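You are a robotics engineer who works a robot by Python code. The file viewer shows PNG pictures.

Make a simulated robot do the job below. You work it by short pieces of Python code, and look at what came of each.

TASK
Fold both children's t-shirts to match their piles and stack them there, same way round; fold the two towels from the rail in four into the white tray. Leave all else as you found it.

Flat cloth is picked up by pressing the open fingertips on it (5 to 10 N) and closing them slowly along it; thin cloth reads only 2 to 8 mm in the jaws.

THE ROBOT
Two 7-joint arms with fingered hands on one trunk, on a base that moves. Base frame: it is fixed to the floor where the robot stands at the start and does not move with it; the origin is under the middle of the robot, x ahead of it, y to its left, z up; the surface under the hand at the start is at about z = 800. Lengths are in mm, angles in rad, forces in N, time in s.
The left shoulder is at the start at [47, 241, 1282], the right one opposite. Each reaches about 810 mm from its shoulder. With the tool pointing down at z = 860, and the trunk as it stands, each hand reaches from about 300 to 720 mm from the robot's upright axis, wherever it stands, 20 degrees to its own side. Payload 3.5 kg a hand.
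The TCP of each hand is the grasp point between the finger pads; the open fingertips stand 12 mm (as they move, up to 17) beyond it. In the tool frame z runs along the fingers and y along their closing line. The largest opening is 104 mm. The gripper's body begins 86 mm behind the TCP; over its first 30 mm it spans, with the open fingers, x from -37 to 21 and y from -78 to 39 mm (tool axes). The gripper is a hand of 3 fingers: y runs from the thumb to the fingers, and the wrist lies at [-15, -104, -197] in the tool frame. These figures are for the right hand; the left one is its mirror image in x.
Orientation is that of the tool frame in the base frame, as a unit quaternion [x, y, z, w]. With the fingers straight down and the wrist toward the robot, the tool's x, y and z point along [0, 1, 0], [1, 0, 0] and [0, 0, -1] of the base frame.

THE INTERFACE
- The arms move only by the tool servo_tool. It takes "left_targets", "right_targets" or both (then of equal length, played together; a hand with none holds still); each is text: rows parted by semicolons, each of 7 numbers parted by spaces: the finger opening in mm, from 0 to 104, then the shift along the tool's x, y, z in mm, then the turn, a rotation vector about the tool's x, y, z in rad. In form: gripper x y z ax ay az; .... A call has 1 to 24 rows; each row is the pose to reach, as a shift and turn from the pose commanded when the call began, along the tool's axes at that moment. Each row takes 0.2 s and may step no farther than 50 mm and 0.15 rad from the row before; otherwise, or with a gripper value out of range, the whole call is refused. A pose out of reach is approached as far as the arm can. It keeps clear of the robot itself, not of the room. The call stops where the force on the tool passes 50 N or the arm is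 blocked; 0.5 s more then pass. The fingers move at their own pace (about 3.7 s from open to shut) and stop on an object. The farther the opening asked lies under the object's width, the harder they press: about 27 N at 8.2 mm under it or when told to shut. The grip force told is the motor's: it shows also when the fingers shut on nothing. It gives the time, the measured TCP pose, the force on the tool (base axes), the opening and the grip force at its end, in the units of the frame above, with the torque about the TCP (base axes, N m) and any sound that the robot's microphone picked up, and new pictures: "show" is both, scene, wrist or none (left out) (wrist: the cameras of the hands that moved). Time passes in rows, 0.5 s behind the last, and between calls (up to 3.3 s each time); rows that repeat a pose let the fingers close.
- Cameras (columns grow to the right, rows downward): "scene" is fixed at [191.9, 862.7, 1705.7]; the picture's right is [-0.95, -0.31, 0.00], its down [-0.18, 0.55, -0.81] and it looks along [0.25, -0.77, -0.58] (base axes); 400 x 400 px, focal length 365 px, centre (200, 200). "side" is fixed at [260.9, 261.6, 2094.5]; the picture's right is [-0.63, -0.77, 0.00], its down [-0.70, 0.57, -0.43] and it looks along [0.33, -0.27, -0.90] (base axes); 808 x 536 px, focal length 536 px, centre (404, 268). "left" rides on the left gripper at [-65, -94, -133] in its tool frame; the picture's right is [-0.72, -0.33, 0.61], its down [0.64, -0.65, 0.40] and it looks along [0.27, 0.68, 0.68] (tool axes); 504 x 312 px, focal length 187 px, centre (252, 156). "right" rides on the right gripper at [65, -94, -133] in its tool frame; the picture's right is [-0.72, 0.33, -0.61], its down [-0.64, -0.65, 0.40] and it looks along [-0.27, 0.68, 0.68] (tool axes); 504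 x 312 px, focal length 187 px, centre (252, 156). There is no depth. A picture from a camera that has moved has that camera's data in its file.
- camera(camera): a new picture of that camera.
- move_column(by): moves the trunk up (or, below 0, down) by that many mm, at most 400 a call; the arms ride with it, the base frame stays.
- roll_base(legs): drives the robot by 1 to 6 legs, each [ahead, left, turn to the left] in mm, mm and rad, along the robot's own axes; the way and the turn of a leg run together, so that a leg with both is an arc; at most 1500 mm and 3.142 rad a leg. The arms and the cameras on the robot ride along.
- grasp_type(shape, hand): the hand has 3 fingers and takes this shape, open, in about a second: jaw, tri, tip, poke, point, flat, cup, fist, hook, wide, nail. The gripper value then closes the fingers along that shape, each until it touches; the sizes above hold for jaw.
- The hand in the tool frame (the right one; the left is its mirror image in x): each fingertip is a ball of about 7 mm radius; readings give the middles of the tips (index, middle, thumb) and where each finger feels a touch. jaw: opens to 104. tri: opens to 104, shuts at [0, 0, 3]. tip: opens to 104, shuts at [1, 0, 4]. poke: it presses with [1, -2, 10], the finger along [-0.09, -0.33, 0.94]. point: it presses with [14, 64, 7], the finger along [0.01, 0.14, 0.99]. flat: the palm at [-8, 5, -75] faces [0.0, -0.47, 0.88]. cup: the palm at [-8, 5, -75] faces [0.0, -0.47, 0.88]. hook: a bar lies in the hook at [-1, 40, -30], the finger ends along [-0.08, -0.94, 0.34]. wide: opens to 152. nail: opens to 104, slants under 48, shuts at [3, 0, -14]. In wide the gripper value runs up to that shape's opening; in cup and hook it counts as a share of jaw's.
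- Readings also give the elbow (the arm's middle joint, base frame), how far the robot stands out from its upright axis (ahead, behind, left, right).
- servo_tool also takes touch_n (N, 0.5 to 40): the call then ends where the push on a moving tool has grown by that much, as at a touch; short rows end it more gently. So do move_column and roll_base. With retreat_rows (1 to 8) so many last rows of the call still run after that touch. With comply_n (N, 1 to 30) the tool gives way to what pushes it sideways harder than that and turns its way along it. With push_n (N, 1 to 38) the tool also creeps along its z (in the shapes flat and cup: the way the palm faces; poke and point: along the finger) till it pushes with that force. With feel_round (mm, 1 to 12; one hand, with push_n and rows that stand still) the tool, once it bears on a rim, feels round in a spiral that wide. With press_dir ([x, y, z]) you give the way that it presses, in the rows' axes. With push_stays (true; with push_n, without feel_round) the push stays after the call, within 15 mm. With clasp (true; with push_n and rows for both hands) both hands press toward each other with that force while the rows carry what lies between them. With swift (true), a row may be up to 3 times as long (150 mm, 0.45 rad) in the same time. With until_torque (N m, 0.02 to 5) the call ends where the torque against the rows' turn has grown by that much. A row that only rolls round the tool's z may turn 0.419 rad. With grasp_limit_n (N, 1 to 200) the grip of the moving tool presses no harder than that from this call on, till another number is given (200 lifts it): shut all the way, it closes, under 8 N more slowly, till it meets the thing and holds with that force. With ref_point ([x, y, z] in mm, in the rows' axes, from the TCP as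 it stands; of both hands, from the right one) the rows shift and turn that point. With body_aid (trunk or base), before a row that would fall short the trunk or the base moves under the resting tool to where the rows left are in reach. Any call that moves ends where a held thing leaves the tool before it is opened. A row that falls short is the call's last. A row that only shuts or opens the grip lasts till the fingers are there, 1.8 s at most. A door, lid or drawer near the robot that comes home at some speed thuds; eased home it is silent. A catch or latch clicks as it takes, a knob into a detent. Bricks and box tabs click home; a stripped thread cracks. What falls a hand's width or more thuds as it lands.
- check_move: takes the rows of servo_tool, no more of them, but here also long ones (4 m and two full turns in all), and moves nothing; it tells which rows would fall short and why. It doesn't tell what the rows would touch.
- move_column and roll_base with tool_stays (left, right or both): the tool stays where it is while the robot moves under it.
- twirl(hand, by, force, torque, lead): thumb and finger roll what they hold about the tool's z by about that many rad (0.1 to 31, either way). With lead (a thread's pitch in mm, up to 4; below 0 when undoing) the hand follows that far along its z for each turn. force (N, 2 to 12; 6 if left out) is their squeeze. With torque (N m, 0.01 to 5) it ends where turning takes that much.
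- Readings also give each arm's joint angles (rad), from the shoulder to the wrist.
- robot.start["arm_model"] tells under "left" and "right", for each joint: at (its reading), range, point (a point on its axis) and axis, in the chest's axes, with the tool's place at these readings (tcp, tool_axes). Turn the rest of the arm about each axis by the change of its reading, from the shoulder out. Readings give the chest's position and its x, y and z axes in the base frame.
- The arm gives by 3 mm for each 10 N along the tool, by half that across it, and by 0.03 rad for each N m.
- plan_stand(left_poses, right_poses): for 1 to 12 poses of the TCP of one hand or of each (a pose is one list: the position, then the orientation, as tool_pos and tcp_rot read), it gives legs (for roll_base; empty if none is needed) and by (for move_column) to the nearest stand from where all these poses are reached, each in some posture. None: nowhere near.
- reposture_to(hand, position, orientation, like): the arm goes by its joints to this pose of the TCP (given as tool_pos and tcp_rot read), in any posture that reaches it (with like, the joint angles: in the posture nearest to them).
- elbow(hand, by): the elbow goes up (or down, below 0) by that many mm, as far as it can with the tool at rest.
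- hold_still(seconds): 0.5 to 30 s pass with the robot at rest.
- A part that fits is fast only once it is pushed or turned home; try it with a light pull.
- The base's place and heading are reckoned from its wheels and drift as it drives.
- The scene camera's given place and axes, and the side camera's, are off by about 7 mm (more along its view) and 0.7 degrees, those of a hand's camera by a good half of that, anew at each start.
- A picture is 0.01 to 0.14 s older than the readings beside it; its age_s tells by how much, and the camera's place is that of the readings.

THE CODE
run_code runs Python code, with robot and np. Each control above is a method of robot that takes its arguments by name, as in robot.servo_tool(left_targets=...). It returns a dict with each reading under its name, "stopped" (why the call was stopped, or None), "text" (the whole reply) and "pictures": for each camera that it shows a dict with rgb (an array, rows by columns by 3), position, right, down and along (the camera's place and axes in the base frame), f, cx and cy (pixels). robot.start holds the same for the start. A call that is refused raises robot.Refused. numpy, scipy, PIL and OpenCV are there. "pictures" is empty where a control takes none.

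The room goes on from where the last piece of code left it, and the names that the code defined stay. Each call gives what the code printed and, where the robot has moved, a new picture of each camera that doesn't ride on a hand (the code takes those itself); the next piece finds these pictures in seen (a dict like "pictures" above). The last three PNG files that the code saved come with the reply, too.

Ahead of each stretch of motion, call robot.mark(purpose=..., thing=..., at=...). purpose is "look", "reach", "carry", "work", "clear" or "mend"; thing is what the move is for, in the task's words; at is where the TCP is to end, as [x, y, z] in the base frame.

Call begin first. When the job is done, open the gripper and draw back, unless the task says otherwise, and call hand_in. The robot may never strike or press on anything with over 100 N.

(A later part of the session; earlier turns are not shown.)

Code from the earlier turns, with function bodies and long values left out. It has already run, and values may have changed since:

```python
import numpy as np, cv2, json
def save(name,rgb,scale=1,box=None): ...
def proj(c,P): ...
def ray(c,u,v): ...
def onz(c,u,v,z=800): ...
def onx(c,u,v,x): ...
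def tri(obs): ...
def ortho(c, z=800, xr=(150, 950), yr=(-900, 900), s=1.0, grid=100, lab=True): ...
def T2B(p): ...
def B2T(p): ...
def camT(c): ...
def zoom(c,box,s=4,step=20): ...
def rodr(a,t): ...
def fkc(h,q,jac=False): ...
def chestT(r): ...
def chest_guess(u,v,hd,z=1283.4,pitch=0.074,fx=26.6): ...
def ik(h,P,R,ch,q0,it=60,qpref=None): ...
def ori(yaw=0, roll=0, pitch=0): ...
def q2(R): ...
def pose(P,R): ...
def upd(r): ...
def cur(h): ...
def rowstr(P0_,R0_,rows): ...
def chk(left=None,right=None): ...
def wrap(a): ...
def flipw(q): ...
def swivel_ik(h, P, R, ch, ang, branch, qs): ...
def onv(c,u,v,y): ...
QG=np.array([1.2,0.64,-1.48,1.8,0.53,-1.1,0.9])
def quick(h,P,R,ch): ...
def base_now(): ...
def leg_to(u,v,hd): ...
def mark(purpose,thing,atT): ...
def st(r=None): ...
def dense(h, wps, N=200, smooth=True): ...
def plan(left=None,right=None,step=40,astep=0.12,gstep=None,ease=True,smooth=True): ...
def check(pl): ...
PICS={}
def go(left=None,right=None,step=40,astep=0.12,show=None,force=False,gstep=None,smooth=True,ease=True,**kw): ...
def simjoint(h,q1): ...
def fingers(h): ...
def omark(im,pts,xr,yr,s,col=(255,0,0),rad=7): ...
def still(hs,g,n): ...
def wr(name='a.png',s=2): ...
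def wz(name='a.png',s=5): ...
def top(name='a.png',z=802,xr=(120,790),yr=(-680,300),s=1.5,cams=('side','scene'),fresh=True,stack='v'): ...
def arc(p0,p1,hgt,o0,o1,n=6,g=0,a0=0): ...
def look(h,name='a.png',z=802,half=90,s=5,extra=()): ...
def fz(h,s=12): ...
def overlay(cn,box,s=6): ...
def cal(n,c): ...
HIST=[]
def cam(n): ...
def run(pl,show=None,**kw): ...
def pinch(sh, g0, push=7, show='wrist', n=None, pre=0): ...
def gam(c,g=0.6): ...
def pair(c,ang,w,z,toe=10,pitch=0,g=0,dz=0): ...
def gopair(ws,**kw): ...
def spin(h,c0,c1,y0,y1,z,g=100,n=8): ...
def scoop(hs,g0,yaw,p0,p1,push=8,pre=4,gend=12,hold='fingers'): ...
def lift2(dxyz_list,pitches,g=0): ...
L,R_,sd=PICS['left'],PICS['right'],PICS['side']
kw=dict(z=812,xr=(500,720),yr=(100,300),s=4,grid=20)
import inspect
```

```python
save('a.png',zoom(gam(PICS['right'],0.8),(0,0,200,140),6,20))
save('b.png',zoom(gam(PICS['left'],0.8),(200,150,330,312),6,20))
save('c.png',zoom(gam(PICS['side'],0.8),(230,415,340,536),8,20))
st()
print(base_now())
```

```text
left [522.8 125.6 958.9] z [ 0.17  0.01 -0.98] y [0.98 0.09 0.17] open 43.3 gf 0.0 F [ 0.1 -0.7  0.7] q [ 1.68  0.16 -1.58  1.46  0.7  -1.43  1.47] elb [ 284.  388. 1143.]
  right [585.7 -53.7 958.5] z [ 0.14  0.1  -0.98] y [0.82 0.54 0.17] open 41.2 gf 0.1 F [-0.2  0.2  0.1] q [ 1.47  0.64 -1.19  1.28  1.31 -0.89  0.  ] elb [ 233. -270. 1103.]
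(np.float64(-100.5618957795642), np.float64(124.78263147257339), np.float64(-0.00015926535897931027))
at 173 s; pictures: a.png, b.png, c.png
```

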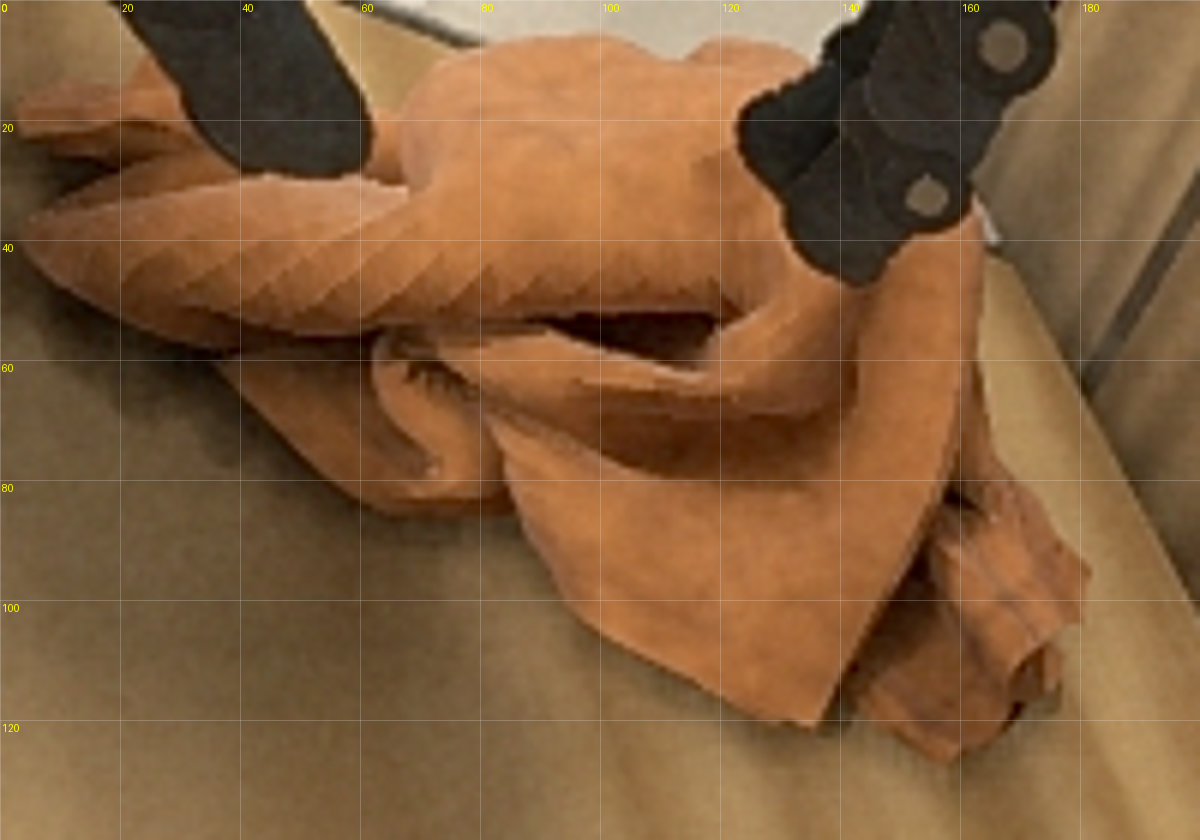

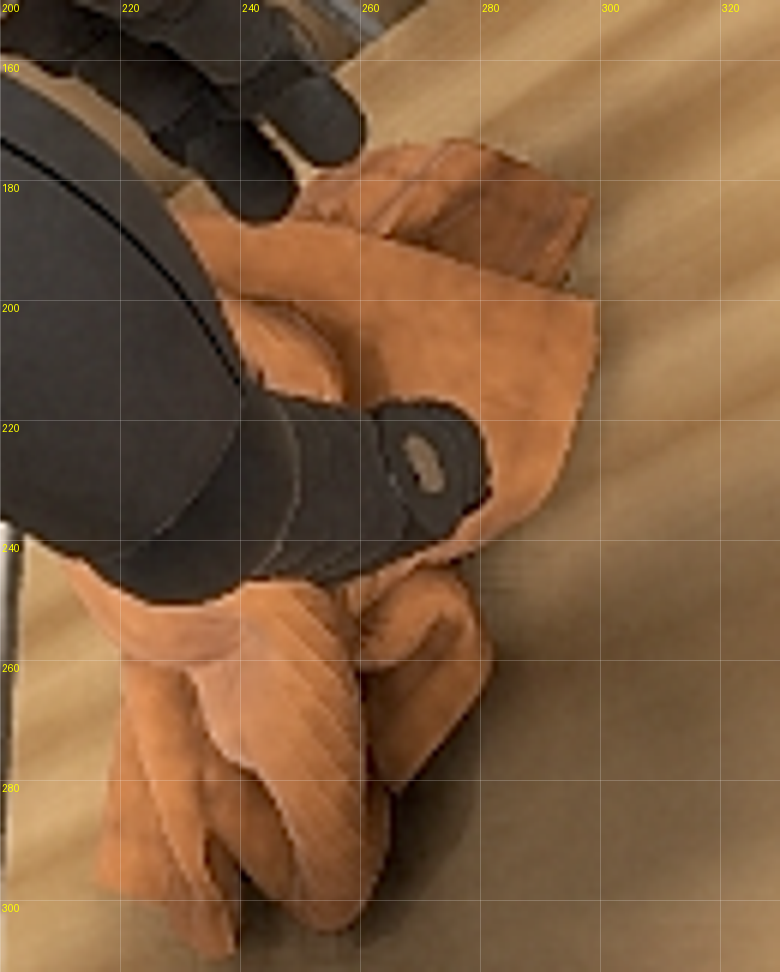

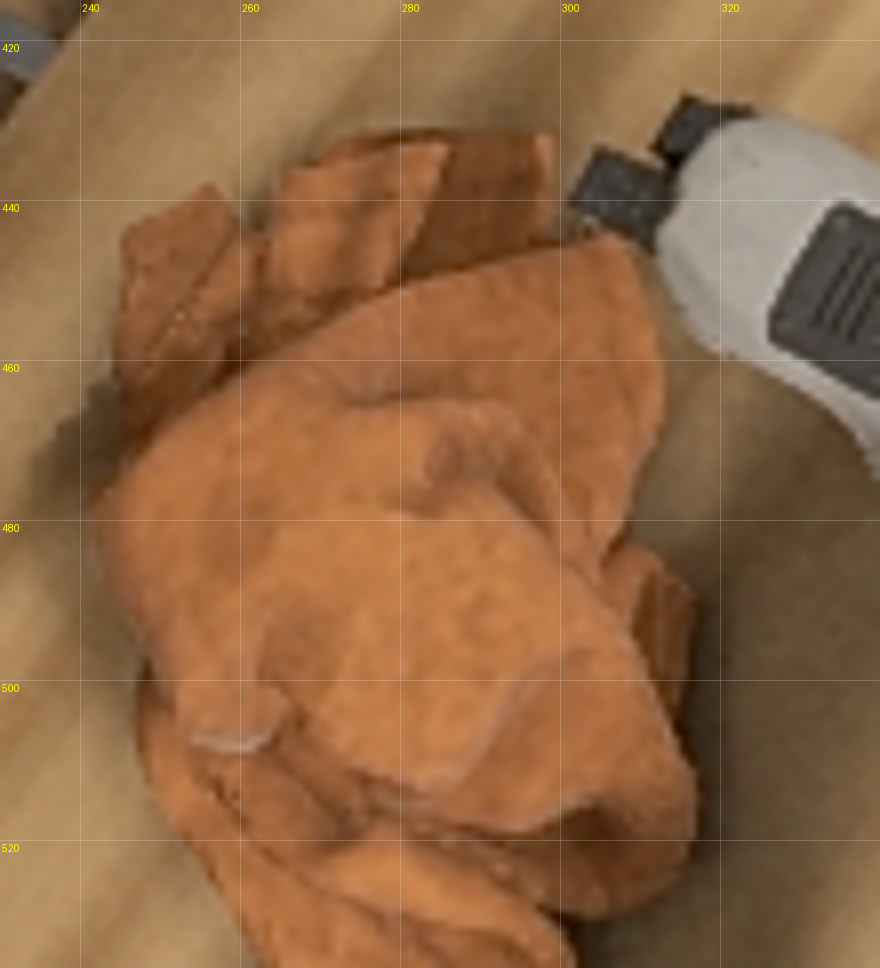

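```python
print(tri([(PICS['right'],136,120.5),(PICS['left'],299,200.5)]), tri([(PICS['right'],96,102),(PICS['left'],289,236)]))
Rg=ori(50,0,20)
hem=np.array([594,140,0])+13*np.array([np.cos(np.radians(140)),np.sin(np.radians(140)),0])
thumb=hem+np.array([0,0,807])-1*np.array([np.cos(np.radians(50)),np.sin(np.radians(50)),0])
Pg=thumb-Rg@np.array([0,-21,3]); print(Pg)
pl=plan(right=[(28,Pg+[-10,-12,60],Rg),(28,Pg,Rg),(0,Pg+[10,12,-5],Rg)]); print(check(pl))
mark('reach','orange t-shirt',Pg)
r=go(left=[(40,[420,230,1000],ori(-10,0,10)),(40,[340,300,1010],ori(-25,0,10))],right=[(34,[575,50,930],ori(44,0,16)),(28,Pg+[-8,-10,58],Rg)],show='wrist')
st(r); wr('a.png',2); save('b.png',zoom(gam(PICS['right'],.8),(134,110,314,290),5,20))
```

```text
(array([593.9, 141.1, 816.5]), array([0.8, 0.8])) (array([555.8, 184.7, 803.2]), array([0.9, 0.9]))
[595.42 161.92 817.  ]
every row is in reach
stopped: None | t 174.8 | []
  left [ 339.7  300.1 1010.8] z [ 0.16 -0.08 -0.98] y [ 0.89 -0.41  0.17] open 41.1 gf 0.1 F [ 0.3 -0.8  0.5] q [ 1.73  1.17 -1.44  2.49  0.99 -1.15  1.02] elb [ 127.  635. 1163.]
  right [586.9 152.1 875.1] z [ 0.22  0.26 -0.94] y [0.61 0.72 0.34] open 27.9 gf 0.0 F [-0.5  0.2 -0.2] q [ 1.31  0.17 -1.18  0.93  1.34 -0.59 -0.35] elb [ 260. -139. 1045.]
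at 175 s; pictures: scene, side, a.png, b.png
```

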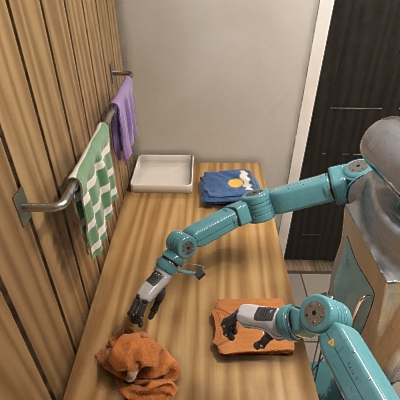

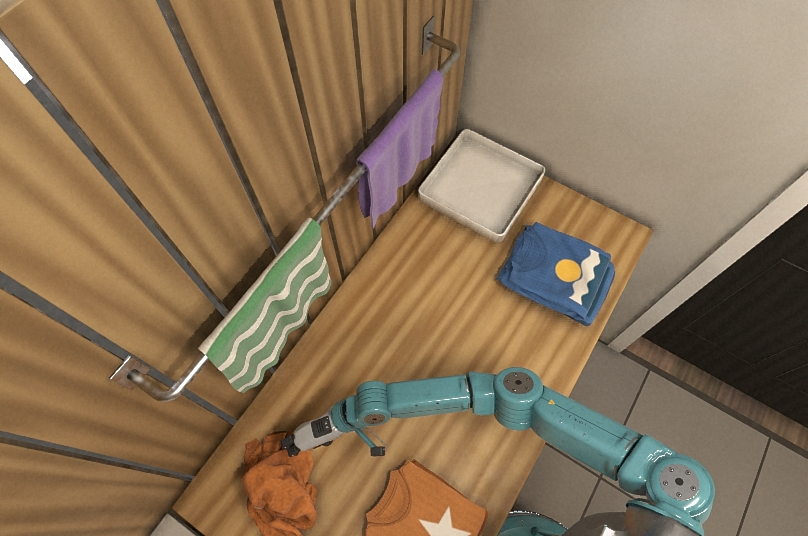

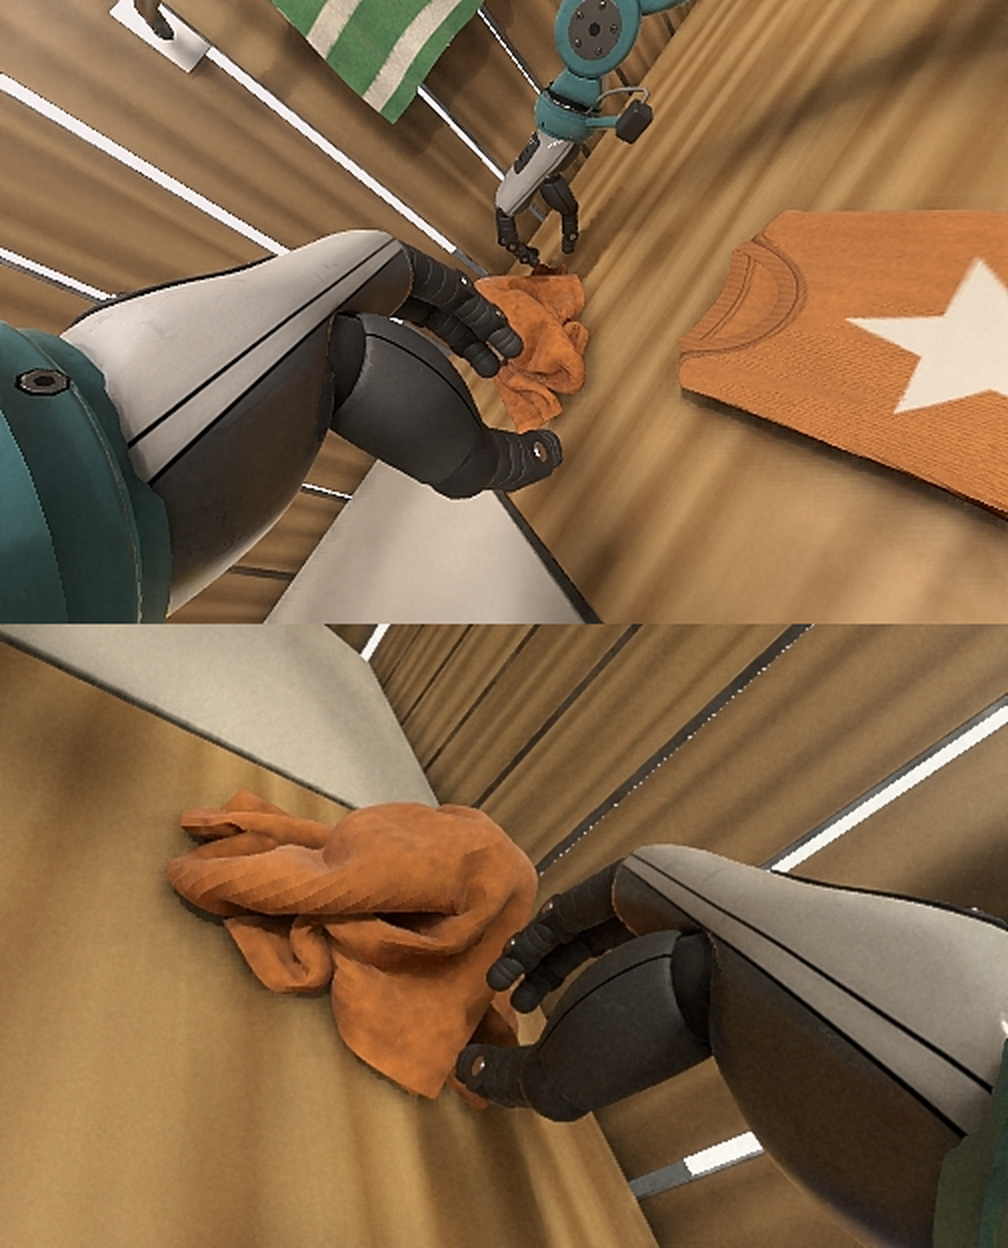

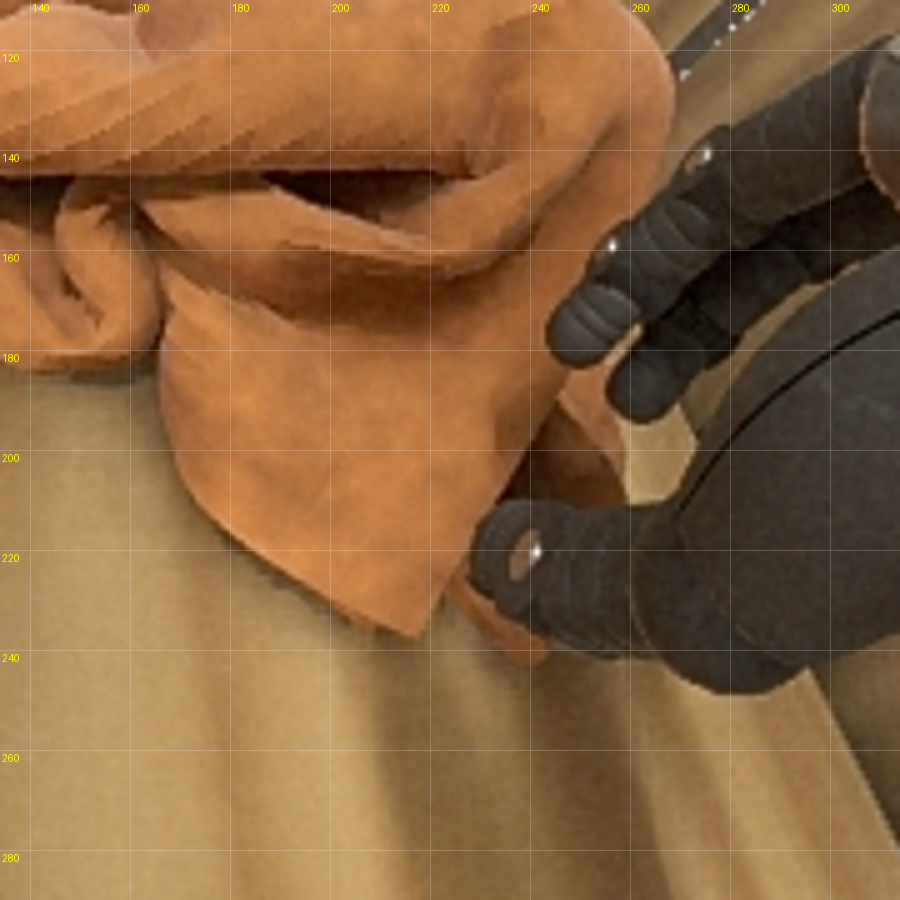

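```python
Rs_=[p for n,t,p in HIST if n=='right'];Ls_=[p for n,t,p in HIST if n=='left']
R1=Rs_[-1];R0=Rs_[-2];L0=Ls_[-2];L1=Ls_[-1]
print(R0['position'],R1['position'],L0['position'],L1['position'])
print(tri([(R0,136,120.5),(L0,299,200.5),(R1,217.5,237.5)]))
print(tri([(R0,136,120.5),(R1,217.5,237.5)]),tri([(L0,299,200.5),(R1,217.5,237.5)]))
print(tri([(R0,96,102),(L0,289,236),(R1,174,212)]))
print('sleeve',tri([(R0,159,127),(L0,298,183),(R1,240,244)]))
# seam edge: intersect rays of R1 with the seam's curve in L0
seamL=np.array([(299,200.5),(280,195),(262,189.5),(245,186.5),(228,185)])
from scipy.interpolate import interp1d
sl=interp1d(np.linspace(0,1,5),seamL,axis=0,kind='quadratic')(np.linspace(0,1,200))
for uv in [(224,225),(230,213),(238,201),(247,186)]:
    b=min(((tri([(R1,*uv),(L0,*q)])) for q in sl),key=lambda t:t[1].sum()); print(uv,b)
save('a.png',zoom(gam(L1,.8),(230,110,320,230),8,20))
```

```text
[ 452.61  -60.57 1073.42] [449.44  94.12 968.32] [ 414.84   50.27 1075.48] [ 208.15  289.77 1127.48]
(array([593.2, 140.4, 815.7]), array([0.7, 2.1, 2.7]))
(array([591.7, 139.2, 816.3]), array([1.6, 1.6])) (array([602.2, 143.7, 804.3]), array([2.1, 2.1]))
(array([551. , 175.1, 813.1]), array([0.2, 4.6, 4.6]))
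sleeve (array([628.2, 130.4, 811.2]), array([1.2, 2.5, 3.7]))
(224, 225) (array([603.2, 149.8, 817.1]), array([0., 0.]))
(230, 213) (array([612.6, 160.8, 822.7]), array([0., 0.]))
(238, 201) (array([615.2, 167.7, 837.9]), array([0.1, 0.1]))
(247, 186) (array([625. , 180.6, 851.2]), array([0., 0.]))
at 175 s; pictures: a.png
```

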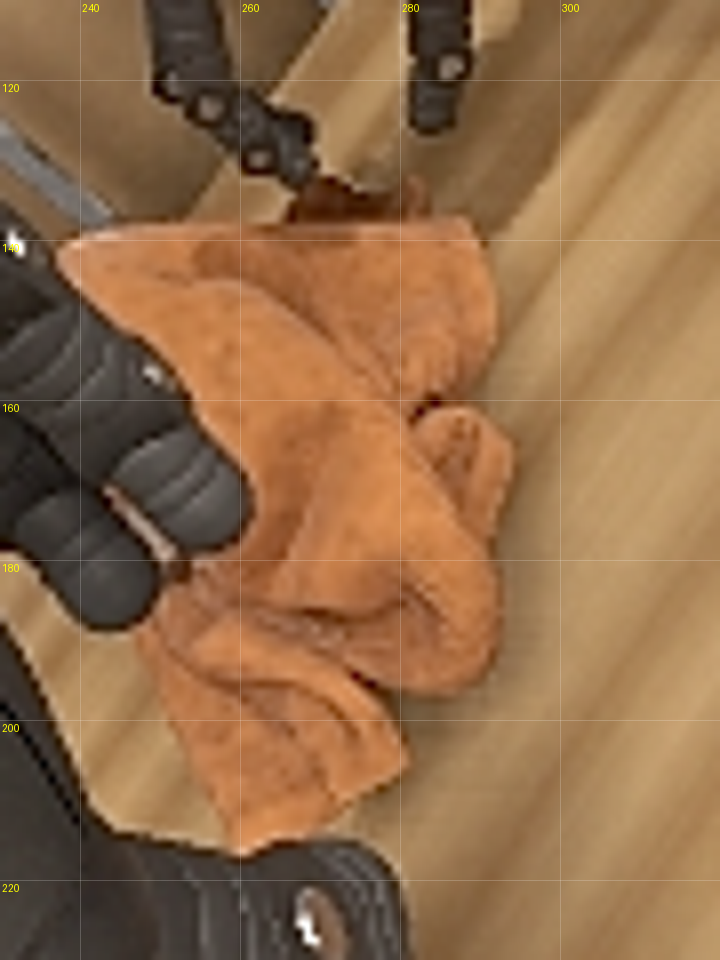

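```python
for uv in [(217.5,237.5),(205,233),(190,224),(174,212)]: print(uv,onz(R1,*uv,804).round(1),onz(R1,*uv,810).round(1))
thumb=np.array([592,156,810.])
Pg=thumb-Rg@np.array([0,-21,3]); print(Pg)
r=go(right=[(28,Pg+[-3,-4,25],Rg),(28,Pg+[0,0,2],Rg)],step=20,show='wrist')
st(r); save('a.png',np.hstack([zoom(gam(PICS['right'],.8),(134,110,314,290),5,20),look('right',z=804)]))
```

```text
(217.5, 237.5) [601.1 141.7 804. ] [595.5 140.  810. ]
(205, 233) [586.2 148.8 804. ] [581.2 146.8 810. ]
(190, 224) [570.8 160.3 804. ] [566.3 157.9 810. ]
(174, 212) [555.8 174.5 804. ] [551.9 171.5 810. ]
[604.02 170.33 820.  ]
stopped: None | t 176.4 | []
  left [ 339.8  300.2 1010.8] z [ 0.16 -0.08 -0.98] y [ 0.89 -0.41  0.17] open 41.1 gf 0.0 F [ 0.3 -0.5  0.3] q [ 1.73  1.16 -1.44  2.49  0.99 -1.15  1.02] elb [ 127.  635. 1163.]
  right [604.3 170.5 822.4] z [ 0.22  0.26 -0.94] y [0.6  0.72 0.34] open 27.8 gf 0.1 F [-1.   0.2  2.3] q [ 1.29 -0.1  -0.99  0.38  1.61 -0.56 -0.95] elb [ 257.  -57. 1047.]
at 176 s; pictures: scene, side, a.png
```

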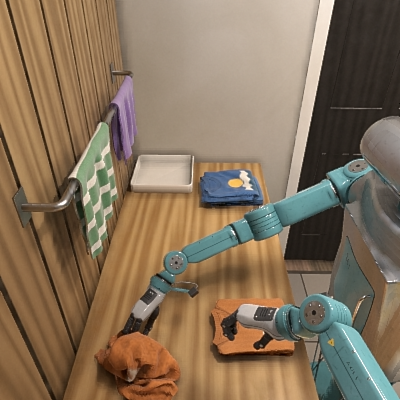

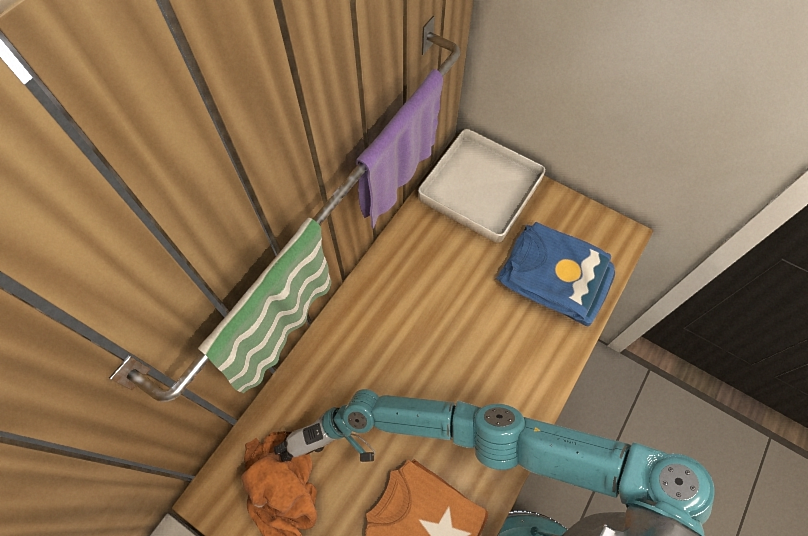

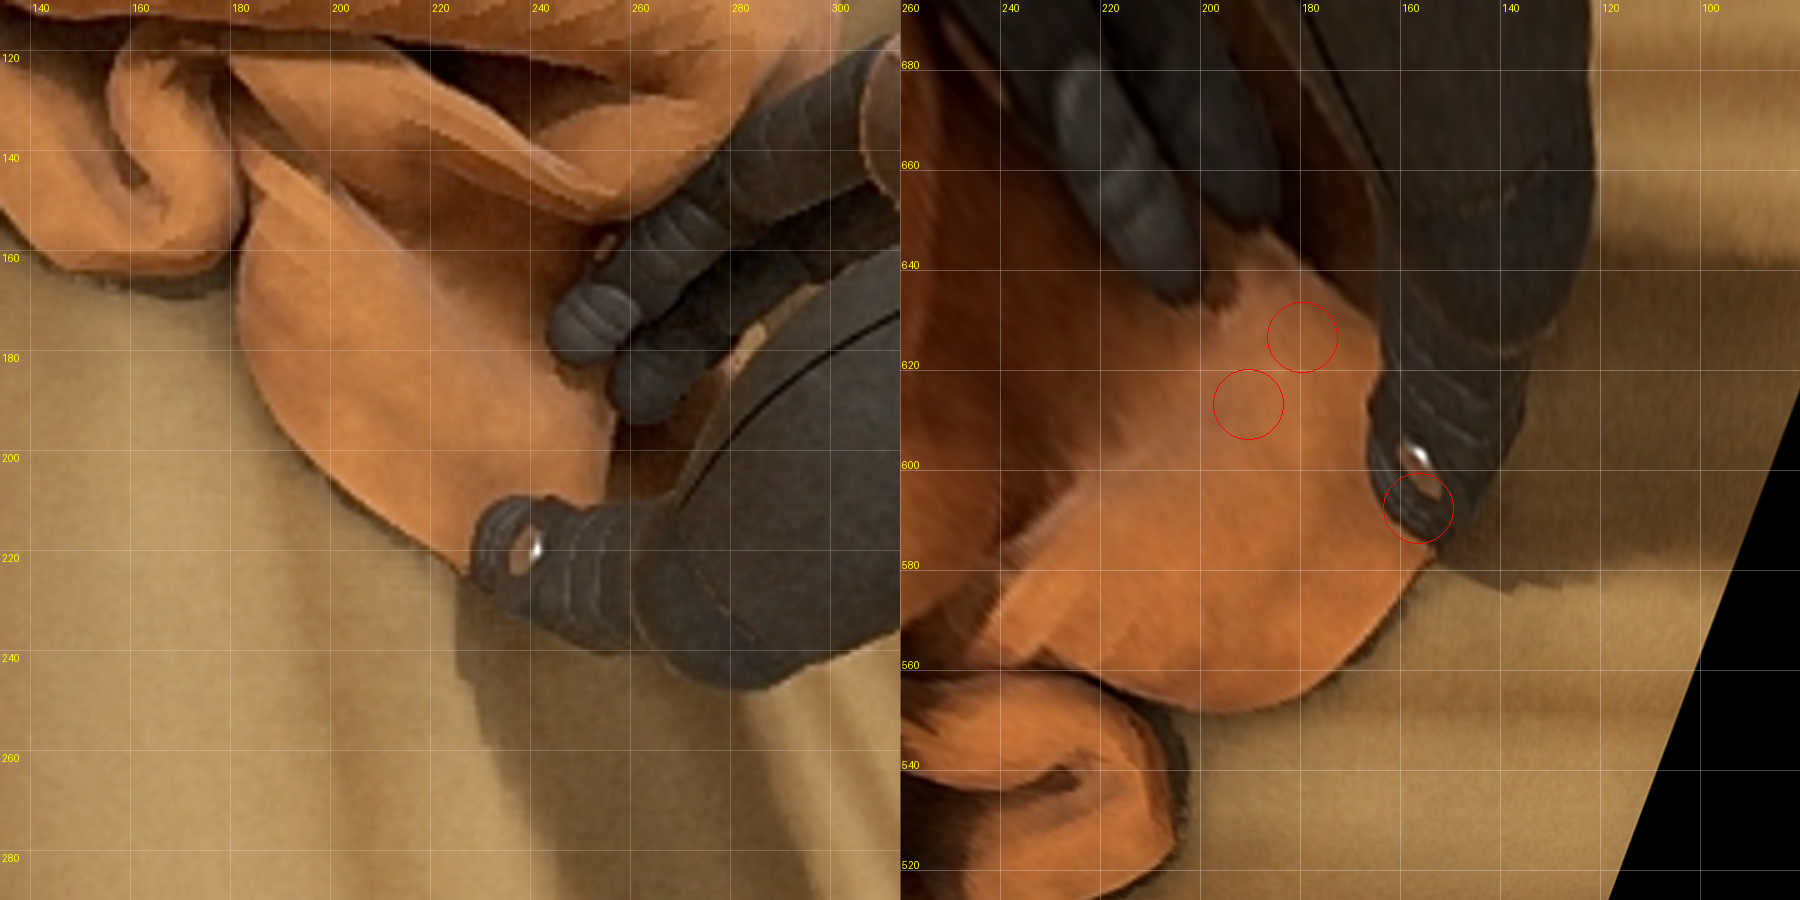

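```python
P,R=cur('right')
print(check({'right':[(28,P+R[:,2]*6,R),(0,P+R[:,2]*9+R[:,1]*3,R)]}))
r=pinch({'right':2},28,push=7,pre=4)
st(r); save('a.png',zoom(gam(PICS['right'],.8),(134,110,314,290),5,20))
```

```text
right hand would fall short: row 2 (row 2: the arm is stretched; short by 5.0 mm and 0.0 rad; the last pose is in reach with the trunk moved by -100.0 mm; with body_aid the robot looks for a place from which the rows are in reach)
stopped: None | t 183.0 | [('right_touch', [None, None, [4.1, -17.2, 12.9]])]
  left [ 339.7  300.2 1010.9] z [ 0.16 -0.08 -0.98] y [ 0.89 -0.41  0.17] open 41.1 gf 0.1 F [ 0.  -0.3  0.5] q [ 1.73  1.16 -1.44  2.49  0.99 -1.15  1.02] elb [ 127.  635. 1163.]
  right [604.4 172.5 817. ] z [ 0.22  0.26 -0.94] y [0.6  0.72 0.34] open 16.6 gf 0.0 F [0.1 0.8 3.2] q [ 1.31 -0.17 -0.93  0.24  1.66 -0.56 -1.08] elb [ 256.  -40. 1056.]
at 183 s; pictures: scene, side, a.png
```

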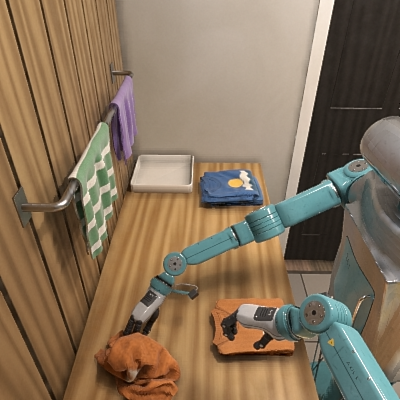

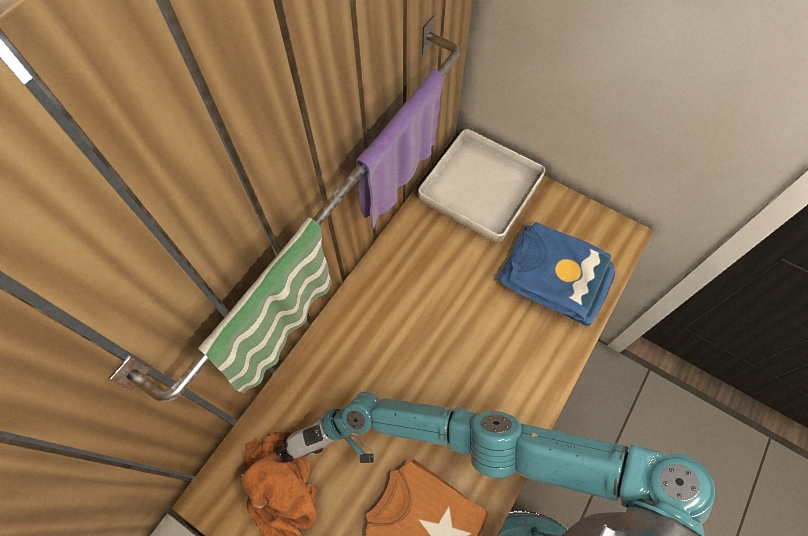

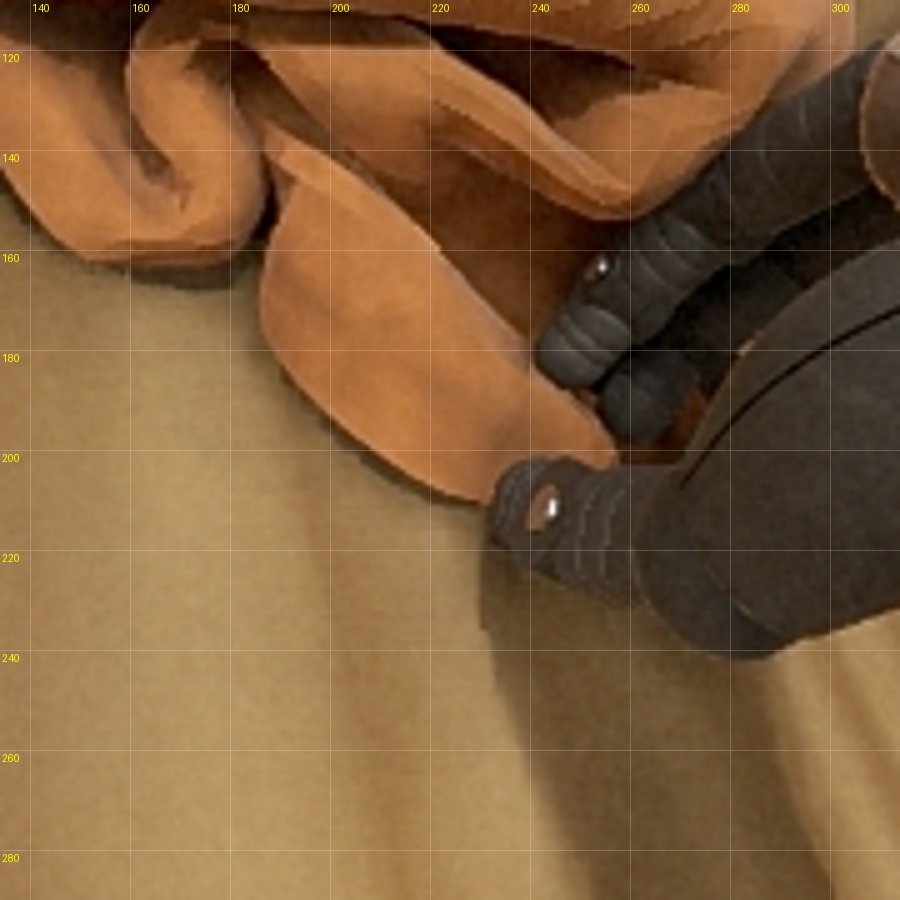

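```python
r=pinch({'right':-6},16.5,push=6,pre=0,n=4)
st(r); print(r['text'][:600]); save('a.png',zoom(gam(PICS['right'],.8),(134,110,314,290),5,20))
```

```text
stopped: None | t 184.7 | []
  left [ 339.3  300.2 1010.9] z [ 0.16 -0.08 -0.98] y [ 0.89 -0.41  0.17] open 41.1 gf 0.1 F [ 0.1 -0.4  0.4] q [ 1.73  1.16 -1.44  2.49  0.99 -1.15  1.02] elb [ 127.  635. 1163.]
  right [602.2 170.3 812.2] z [ 0.22  0.27 -0.94] y [0.6  0.72 0.35] open 6.3 gf 27.0 F [-1.1  0.2  7. ] q [ 1.29 -0.14 -0.94  0.29  1.65 -0.56 -1.06] elb [ 255.  -48. 1048.]
clock: 184.7
left_tool_pos: [229.9, 390.4, 1010.9]
left_tcp_rot: [0.746, 0.661, 0.057, 0.066]
left_force: [0.2, -0.4, 0.4]
left_mean force: [0.16, -0.44, 0.49]
left_ft_torque: [0.07, 0.06, 0.03]
left_opening: 41.1
left_finger_force: 0.1
left_shape: jaw
left_fingertips: [[-6.0, 27.1, 3.8], [11.5, 26.7, 3.8], [1.0, -27.9, 2.6]]
left_joint angles: [1.726, 1.164, -1.443, 2.487, 0.993, -1.152, 1.016]
left_elbow: [-75.0, 643.0, 1163.0]
right_tool_pos: [520.1, 348.1, 812.2]
right_tcp_rot: [0.186, 0.967, 0.173, 0.033]
right_force: [-1.1, -0.1, 7.0]
right_mean force: [0.09, 0.52, 5.93]
right_ft_torque:
at 185 s; pictures: scene, side, a.png
```

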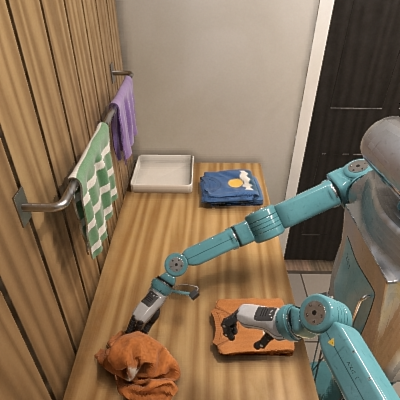

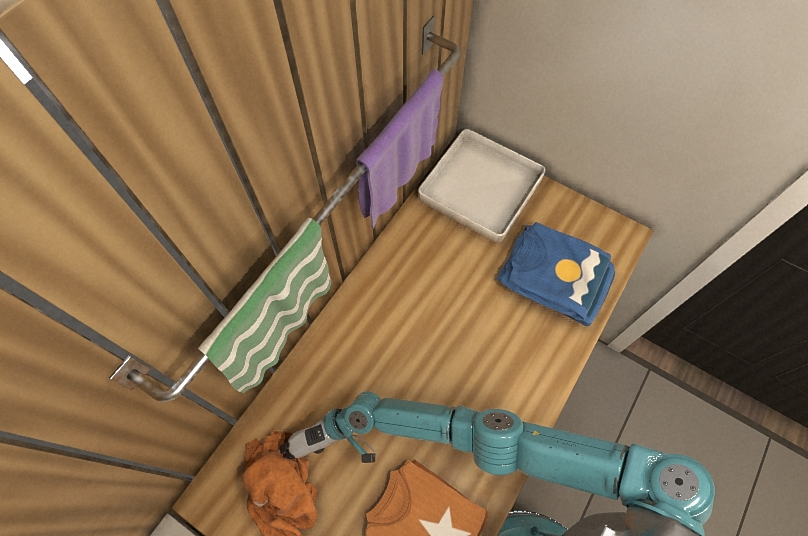

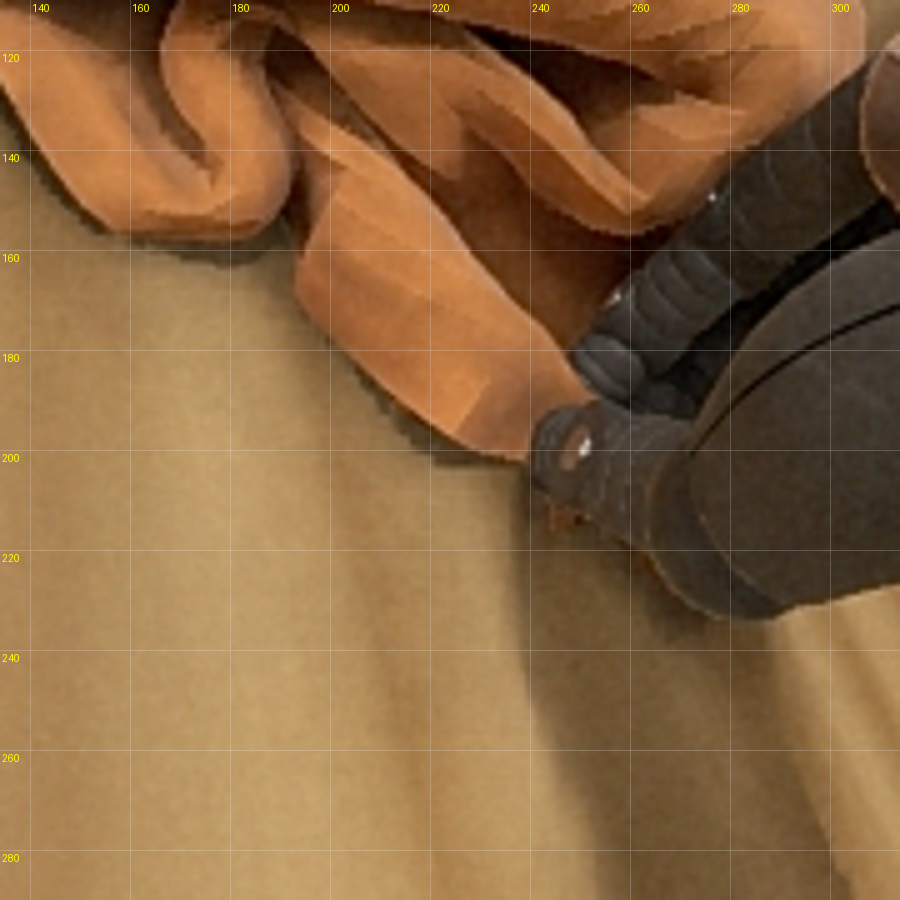

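```python
mark('work','orange t-shirt',[520,-60,1170])
r=go(right=[(0,[594,160,880],ori(50,0,20)),(0,[555,100,1030],ori(42,0,24)),(0,[520,-60,1170],ori(30,0,30))],step=40,show='wrist')
st(r); wr('a.png',2); save('b.png',zoom(gam(cam('side'),.8),(200,290,440,536),4,20)); save('c.png',zoom(gam(cam('scene'),.8),(80,170,260,400),4,20))
```

```text
stopped: None | t 188.1 | []
  left [ 339.9  300.2 1010.7] z [ 0.16 -0.08 -0.98] y [ 0.89 -0.41  0.17] open 41.1 gf 0.1 F [-0.3 -0.5  0.3] q [ 1.76  1.17 -1.48  2.49  0.99 -1.14  1.03] elb [ 127.  635. 1167.]
  right [ 519.7  -59.6 1167.9] z [ 0.43  0.25 -0.87] y [0.75 0.44 0.5 ] open 1.5 gf 27.0 F [-0.6  0.3 -0.3] q [ 1.57  0.88 -0.9   1.79  1.2  -1.01  0.35] elb [ 190. -331. 1143.]
at 191 s; pictures: scene, side, a.png, b.png, c.png
```

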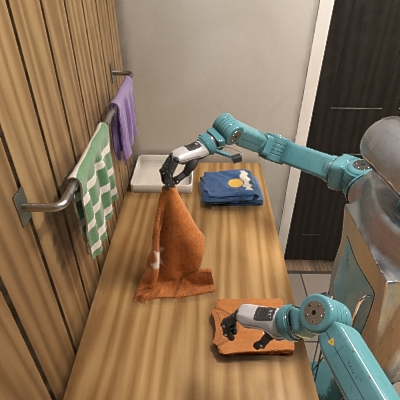

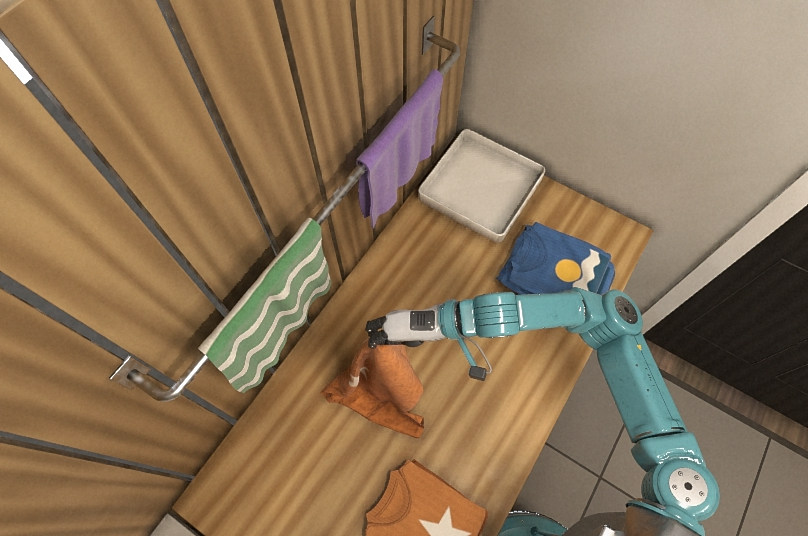

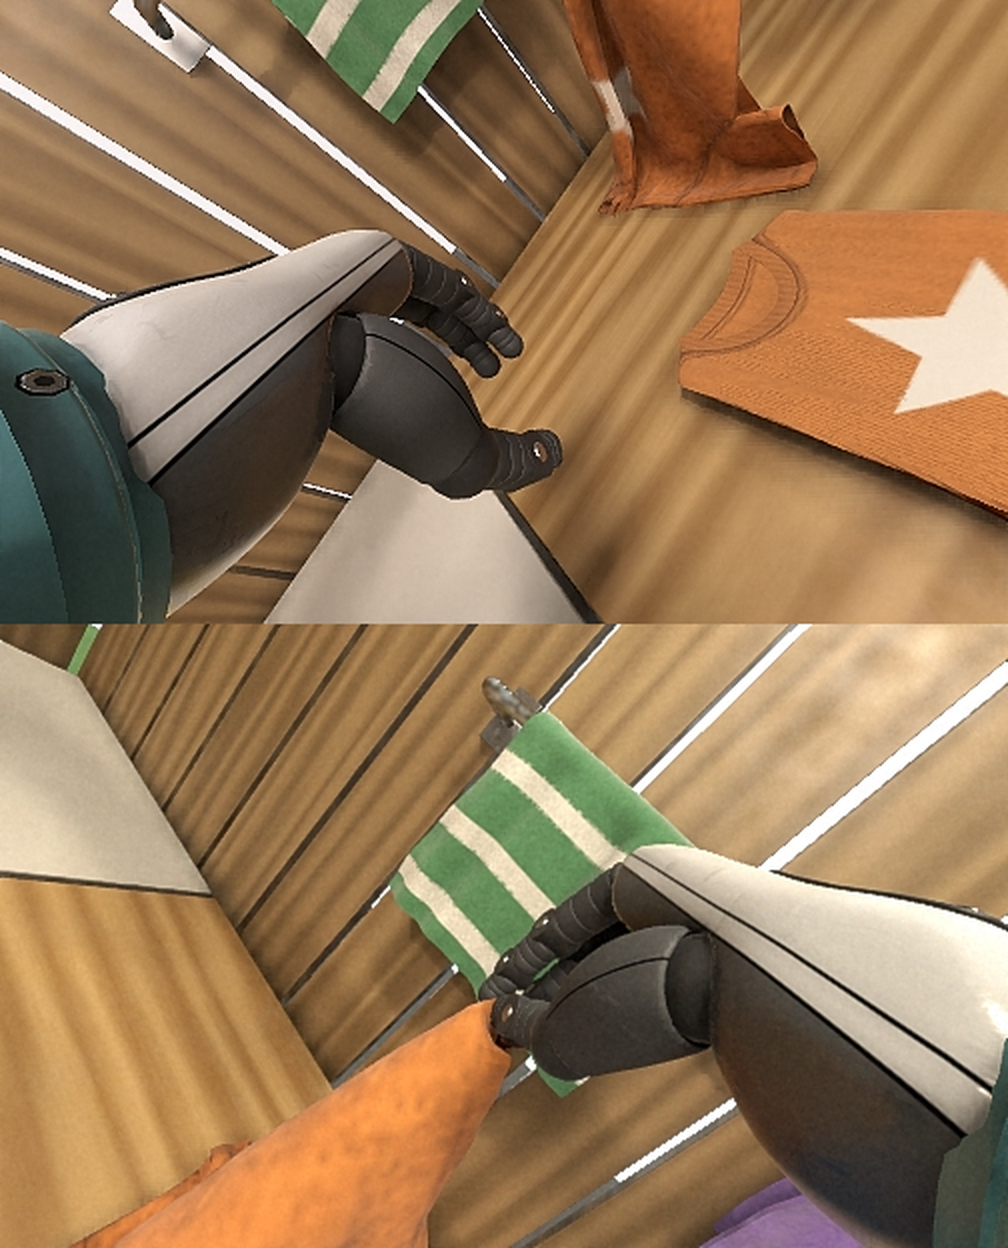

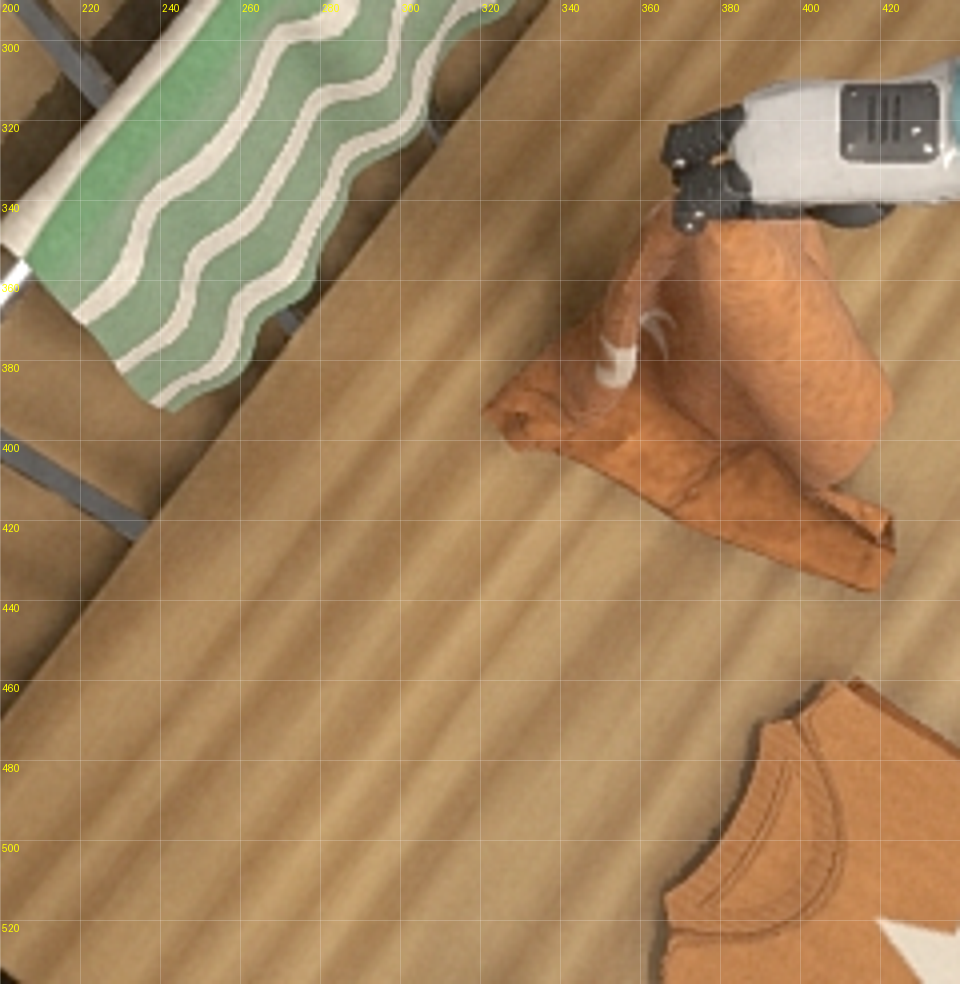

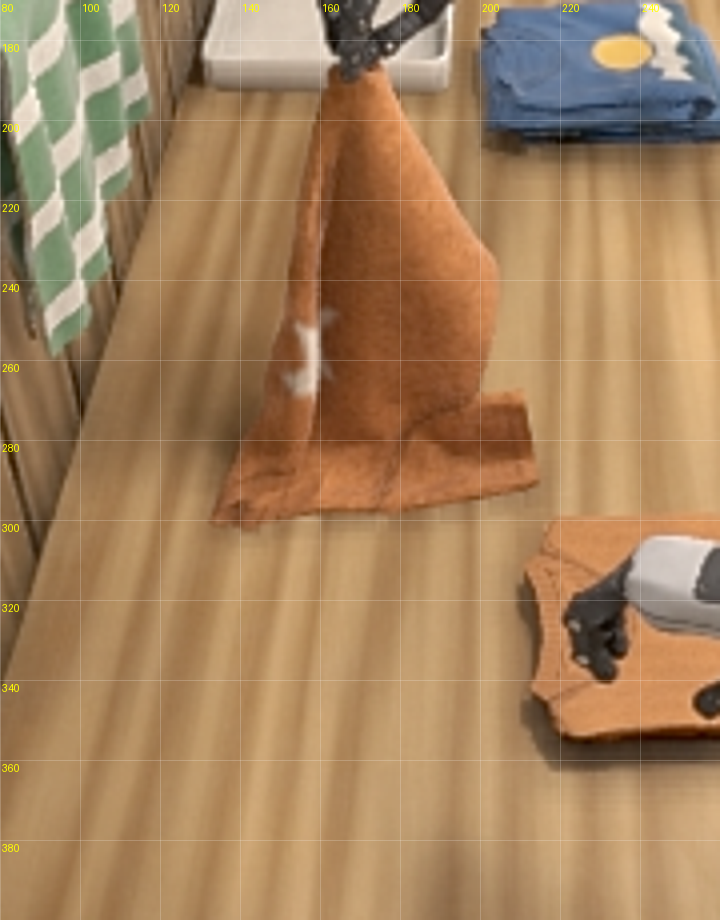

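```python
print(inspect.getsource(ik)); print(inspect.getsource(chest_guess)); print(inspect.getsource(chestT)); print(QG)
am=robot.start['arm_model']['right']; print(type(am), am.keys() if isinstance(am,dict) else len(am))
print(am)
print(tri([(PICS['side'],423,391),(PICS['scene'],205,237)]))
print(tri([(PICS['side'],419,438),(PICS['scene'],214.5,291),(PICS['left'],403,93)]))
print(tri([(PICS['side'],321,392),(PICS['scene'],133,300),(PICS['left'],299,105)]))
```

```text
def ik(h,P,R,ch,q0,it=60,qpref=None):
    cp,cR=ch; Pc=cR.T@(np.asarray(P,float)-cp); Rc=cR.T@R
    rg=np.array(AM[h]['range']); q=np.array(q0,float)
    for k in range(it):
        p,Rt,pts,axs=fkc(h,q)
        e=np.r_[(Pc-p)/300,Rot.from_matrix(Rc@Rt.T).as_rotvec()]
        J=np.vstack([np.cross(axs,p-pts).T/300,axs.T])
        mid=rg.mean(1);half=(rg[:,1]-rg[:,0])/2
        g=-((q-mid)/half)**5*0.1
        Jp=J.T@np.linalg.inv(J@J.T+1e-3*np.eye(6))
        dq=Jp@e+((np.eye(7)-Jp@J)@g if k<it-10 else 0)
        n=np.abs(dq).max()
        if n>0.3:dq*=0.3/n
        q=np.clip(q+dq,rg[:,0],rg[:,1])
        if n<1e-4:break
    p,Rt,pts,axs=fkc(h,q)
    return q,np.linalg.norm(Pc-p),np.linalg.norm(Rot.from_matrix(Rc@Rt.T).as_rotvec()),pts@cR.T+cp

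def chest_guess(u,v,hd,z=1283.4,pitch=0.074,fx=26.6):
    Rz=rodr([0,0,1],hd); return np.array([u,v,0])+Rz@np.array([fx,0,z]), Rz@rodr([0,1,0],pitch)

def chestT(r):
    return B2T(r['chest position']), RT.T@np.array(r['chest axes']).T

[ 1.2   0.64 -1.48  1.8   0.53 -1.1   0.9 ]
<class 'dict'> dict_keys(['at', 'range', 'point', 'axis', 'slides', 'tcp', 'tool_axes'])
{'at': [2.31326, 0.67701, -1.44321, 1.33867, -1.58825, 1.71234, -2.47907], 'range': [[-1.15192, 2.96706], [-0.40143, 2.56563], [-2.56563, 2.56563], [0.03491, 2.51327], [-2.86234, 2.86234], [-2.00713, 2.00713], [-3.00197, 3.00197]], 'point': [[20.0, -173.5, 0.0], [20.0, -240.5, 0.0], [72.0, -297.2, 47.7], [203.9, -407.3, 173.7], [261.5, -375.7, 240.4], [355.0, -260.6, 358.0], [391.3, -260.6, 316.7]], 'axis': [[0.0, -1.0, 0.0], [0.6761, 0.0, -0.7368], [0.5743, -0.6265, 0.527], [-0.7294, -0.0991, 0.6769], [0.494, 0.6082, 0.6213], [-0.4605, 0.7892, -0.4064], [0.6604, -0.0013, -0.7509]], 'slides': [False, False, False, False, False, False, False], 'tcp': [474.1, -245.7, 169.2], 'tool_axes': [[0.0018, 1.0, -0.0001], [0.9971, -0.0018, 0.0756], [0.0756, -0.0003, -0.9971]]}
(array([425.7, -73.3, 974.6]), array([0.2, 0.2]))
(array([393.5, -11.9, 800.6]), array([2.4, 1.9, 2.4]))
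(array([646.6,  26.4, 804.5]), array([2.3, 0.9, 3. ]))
at 191 s; pictures: none, as the robot has not moved
```

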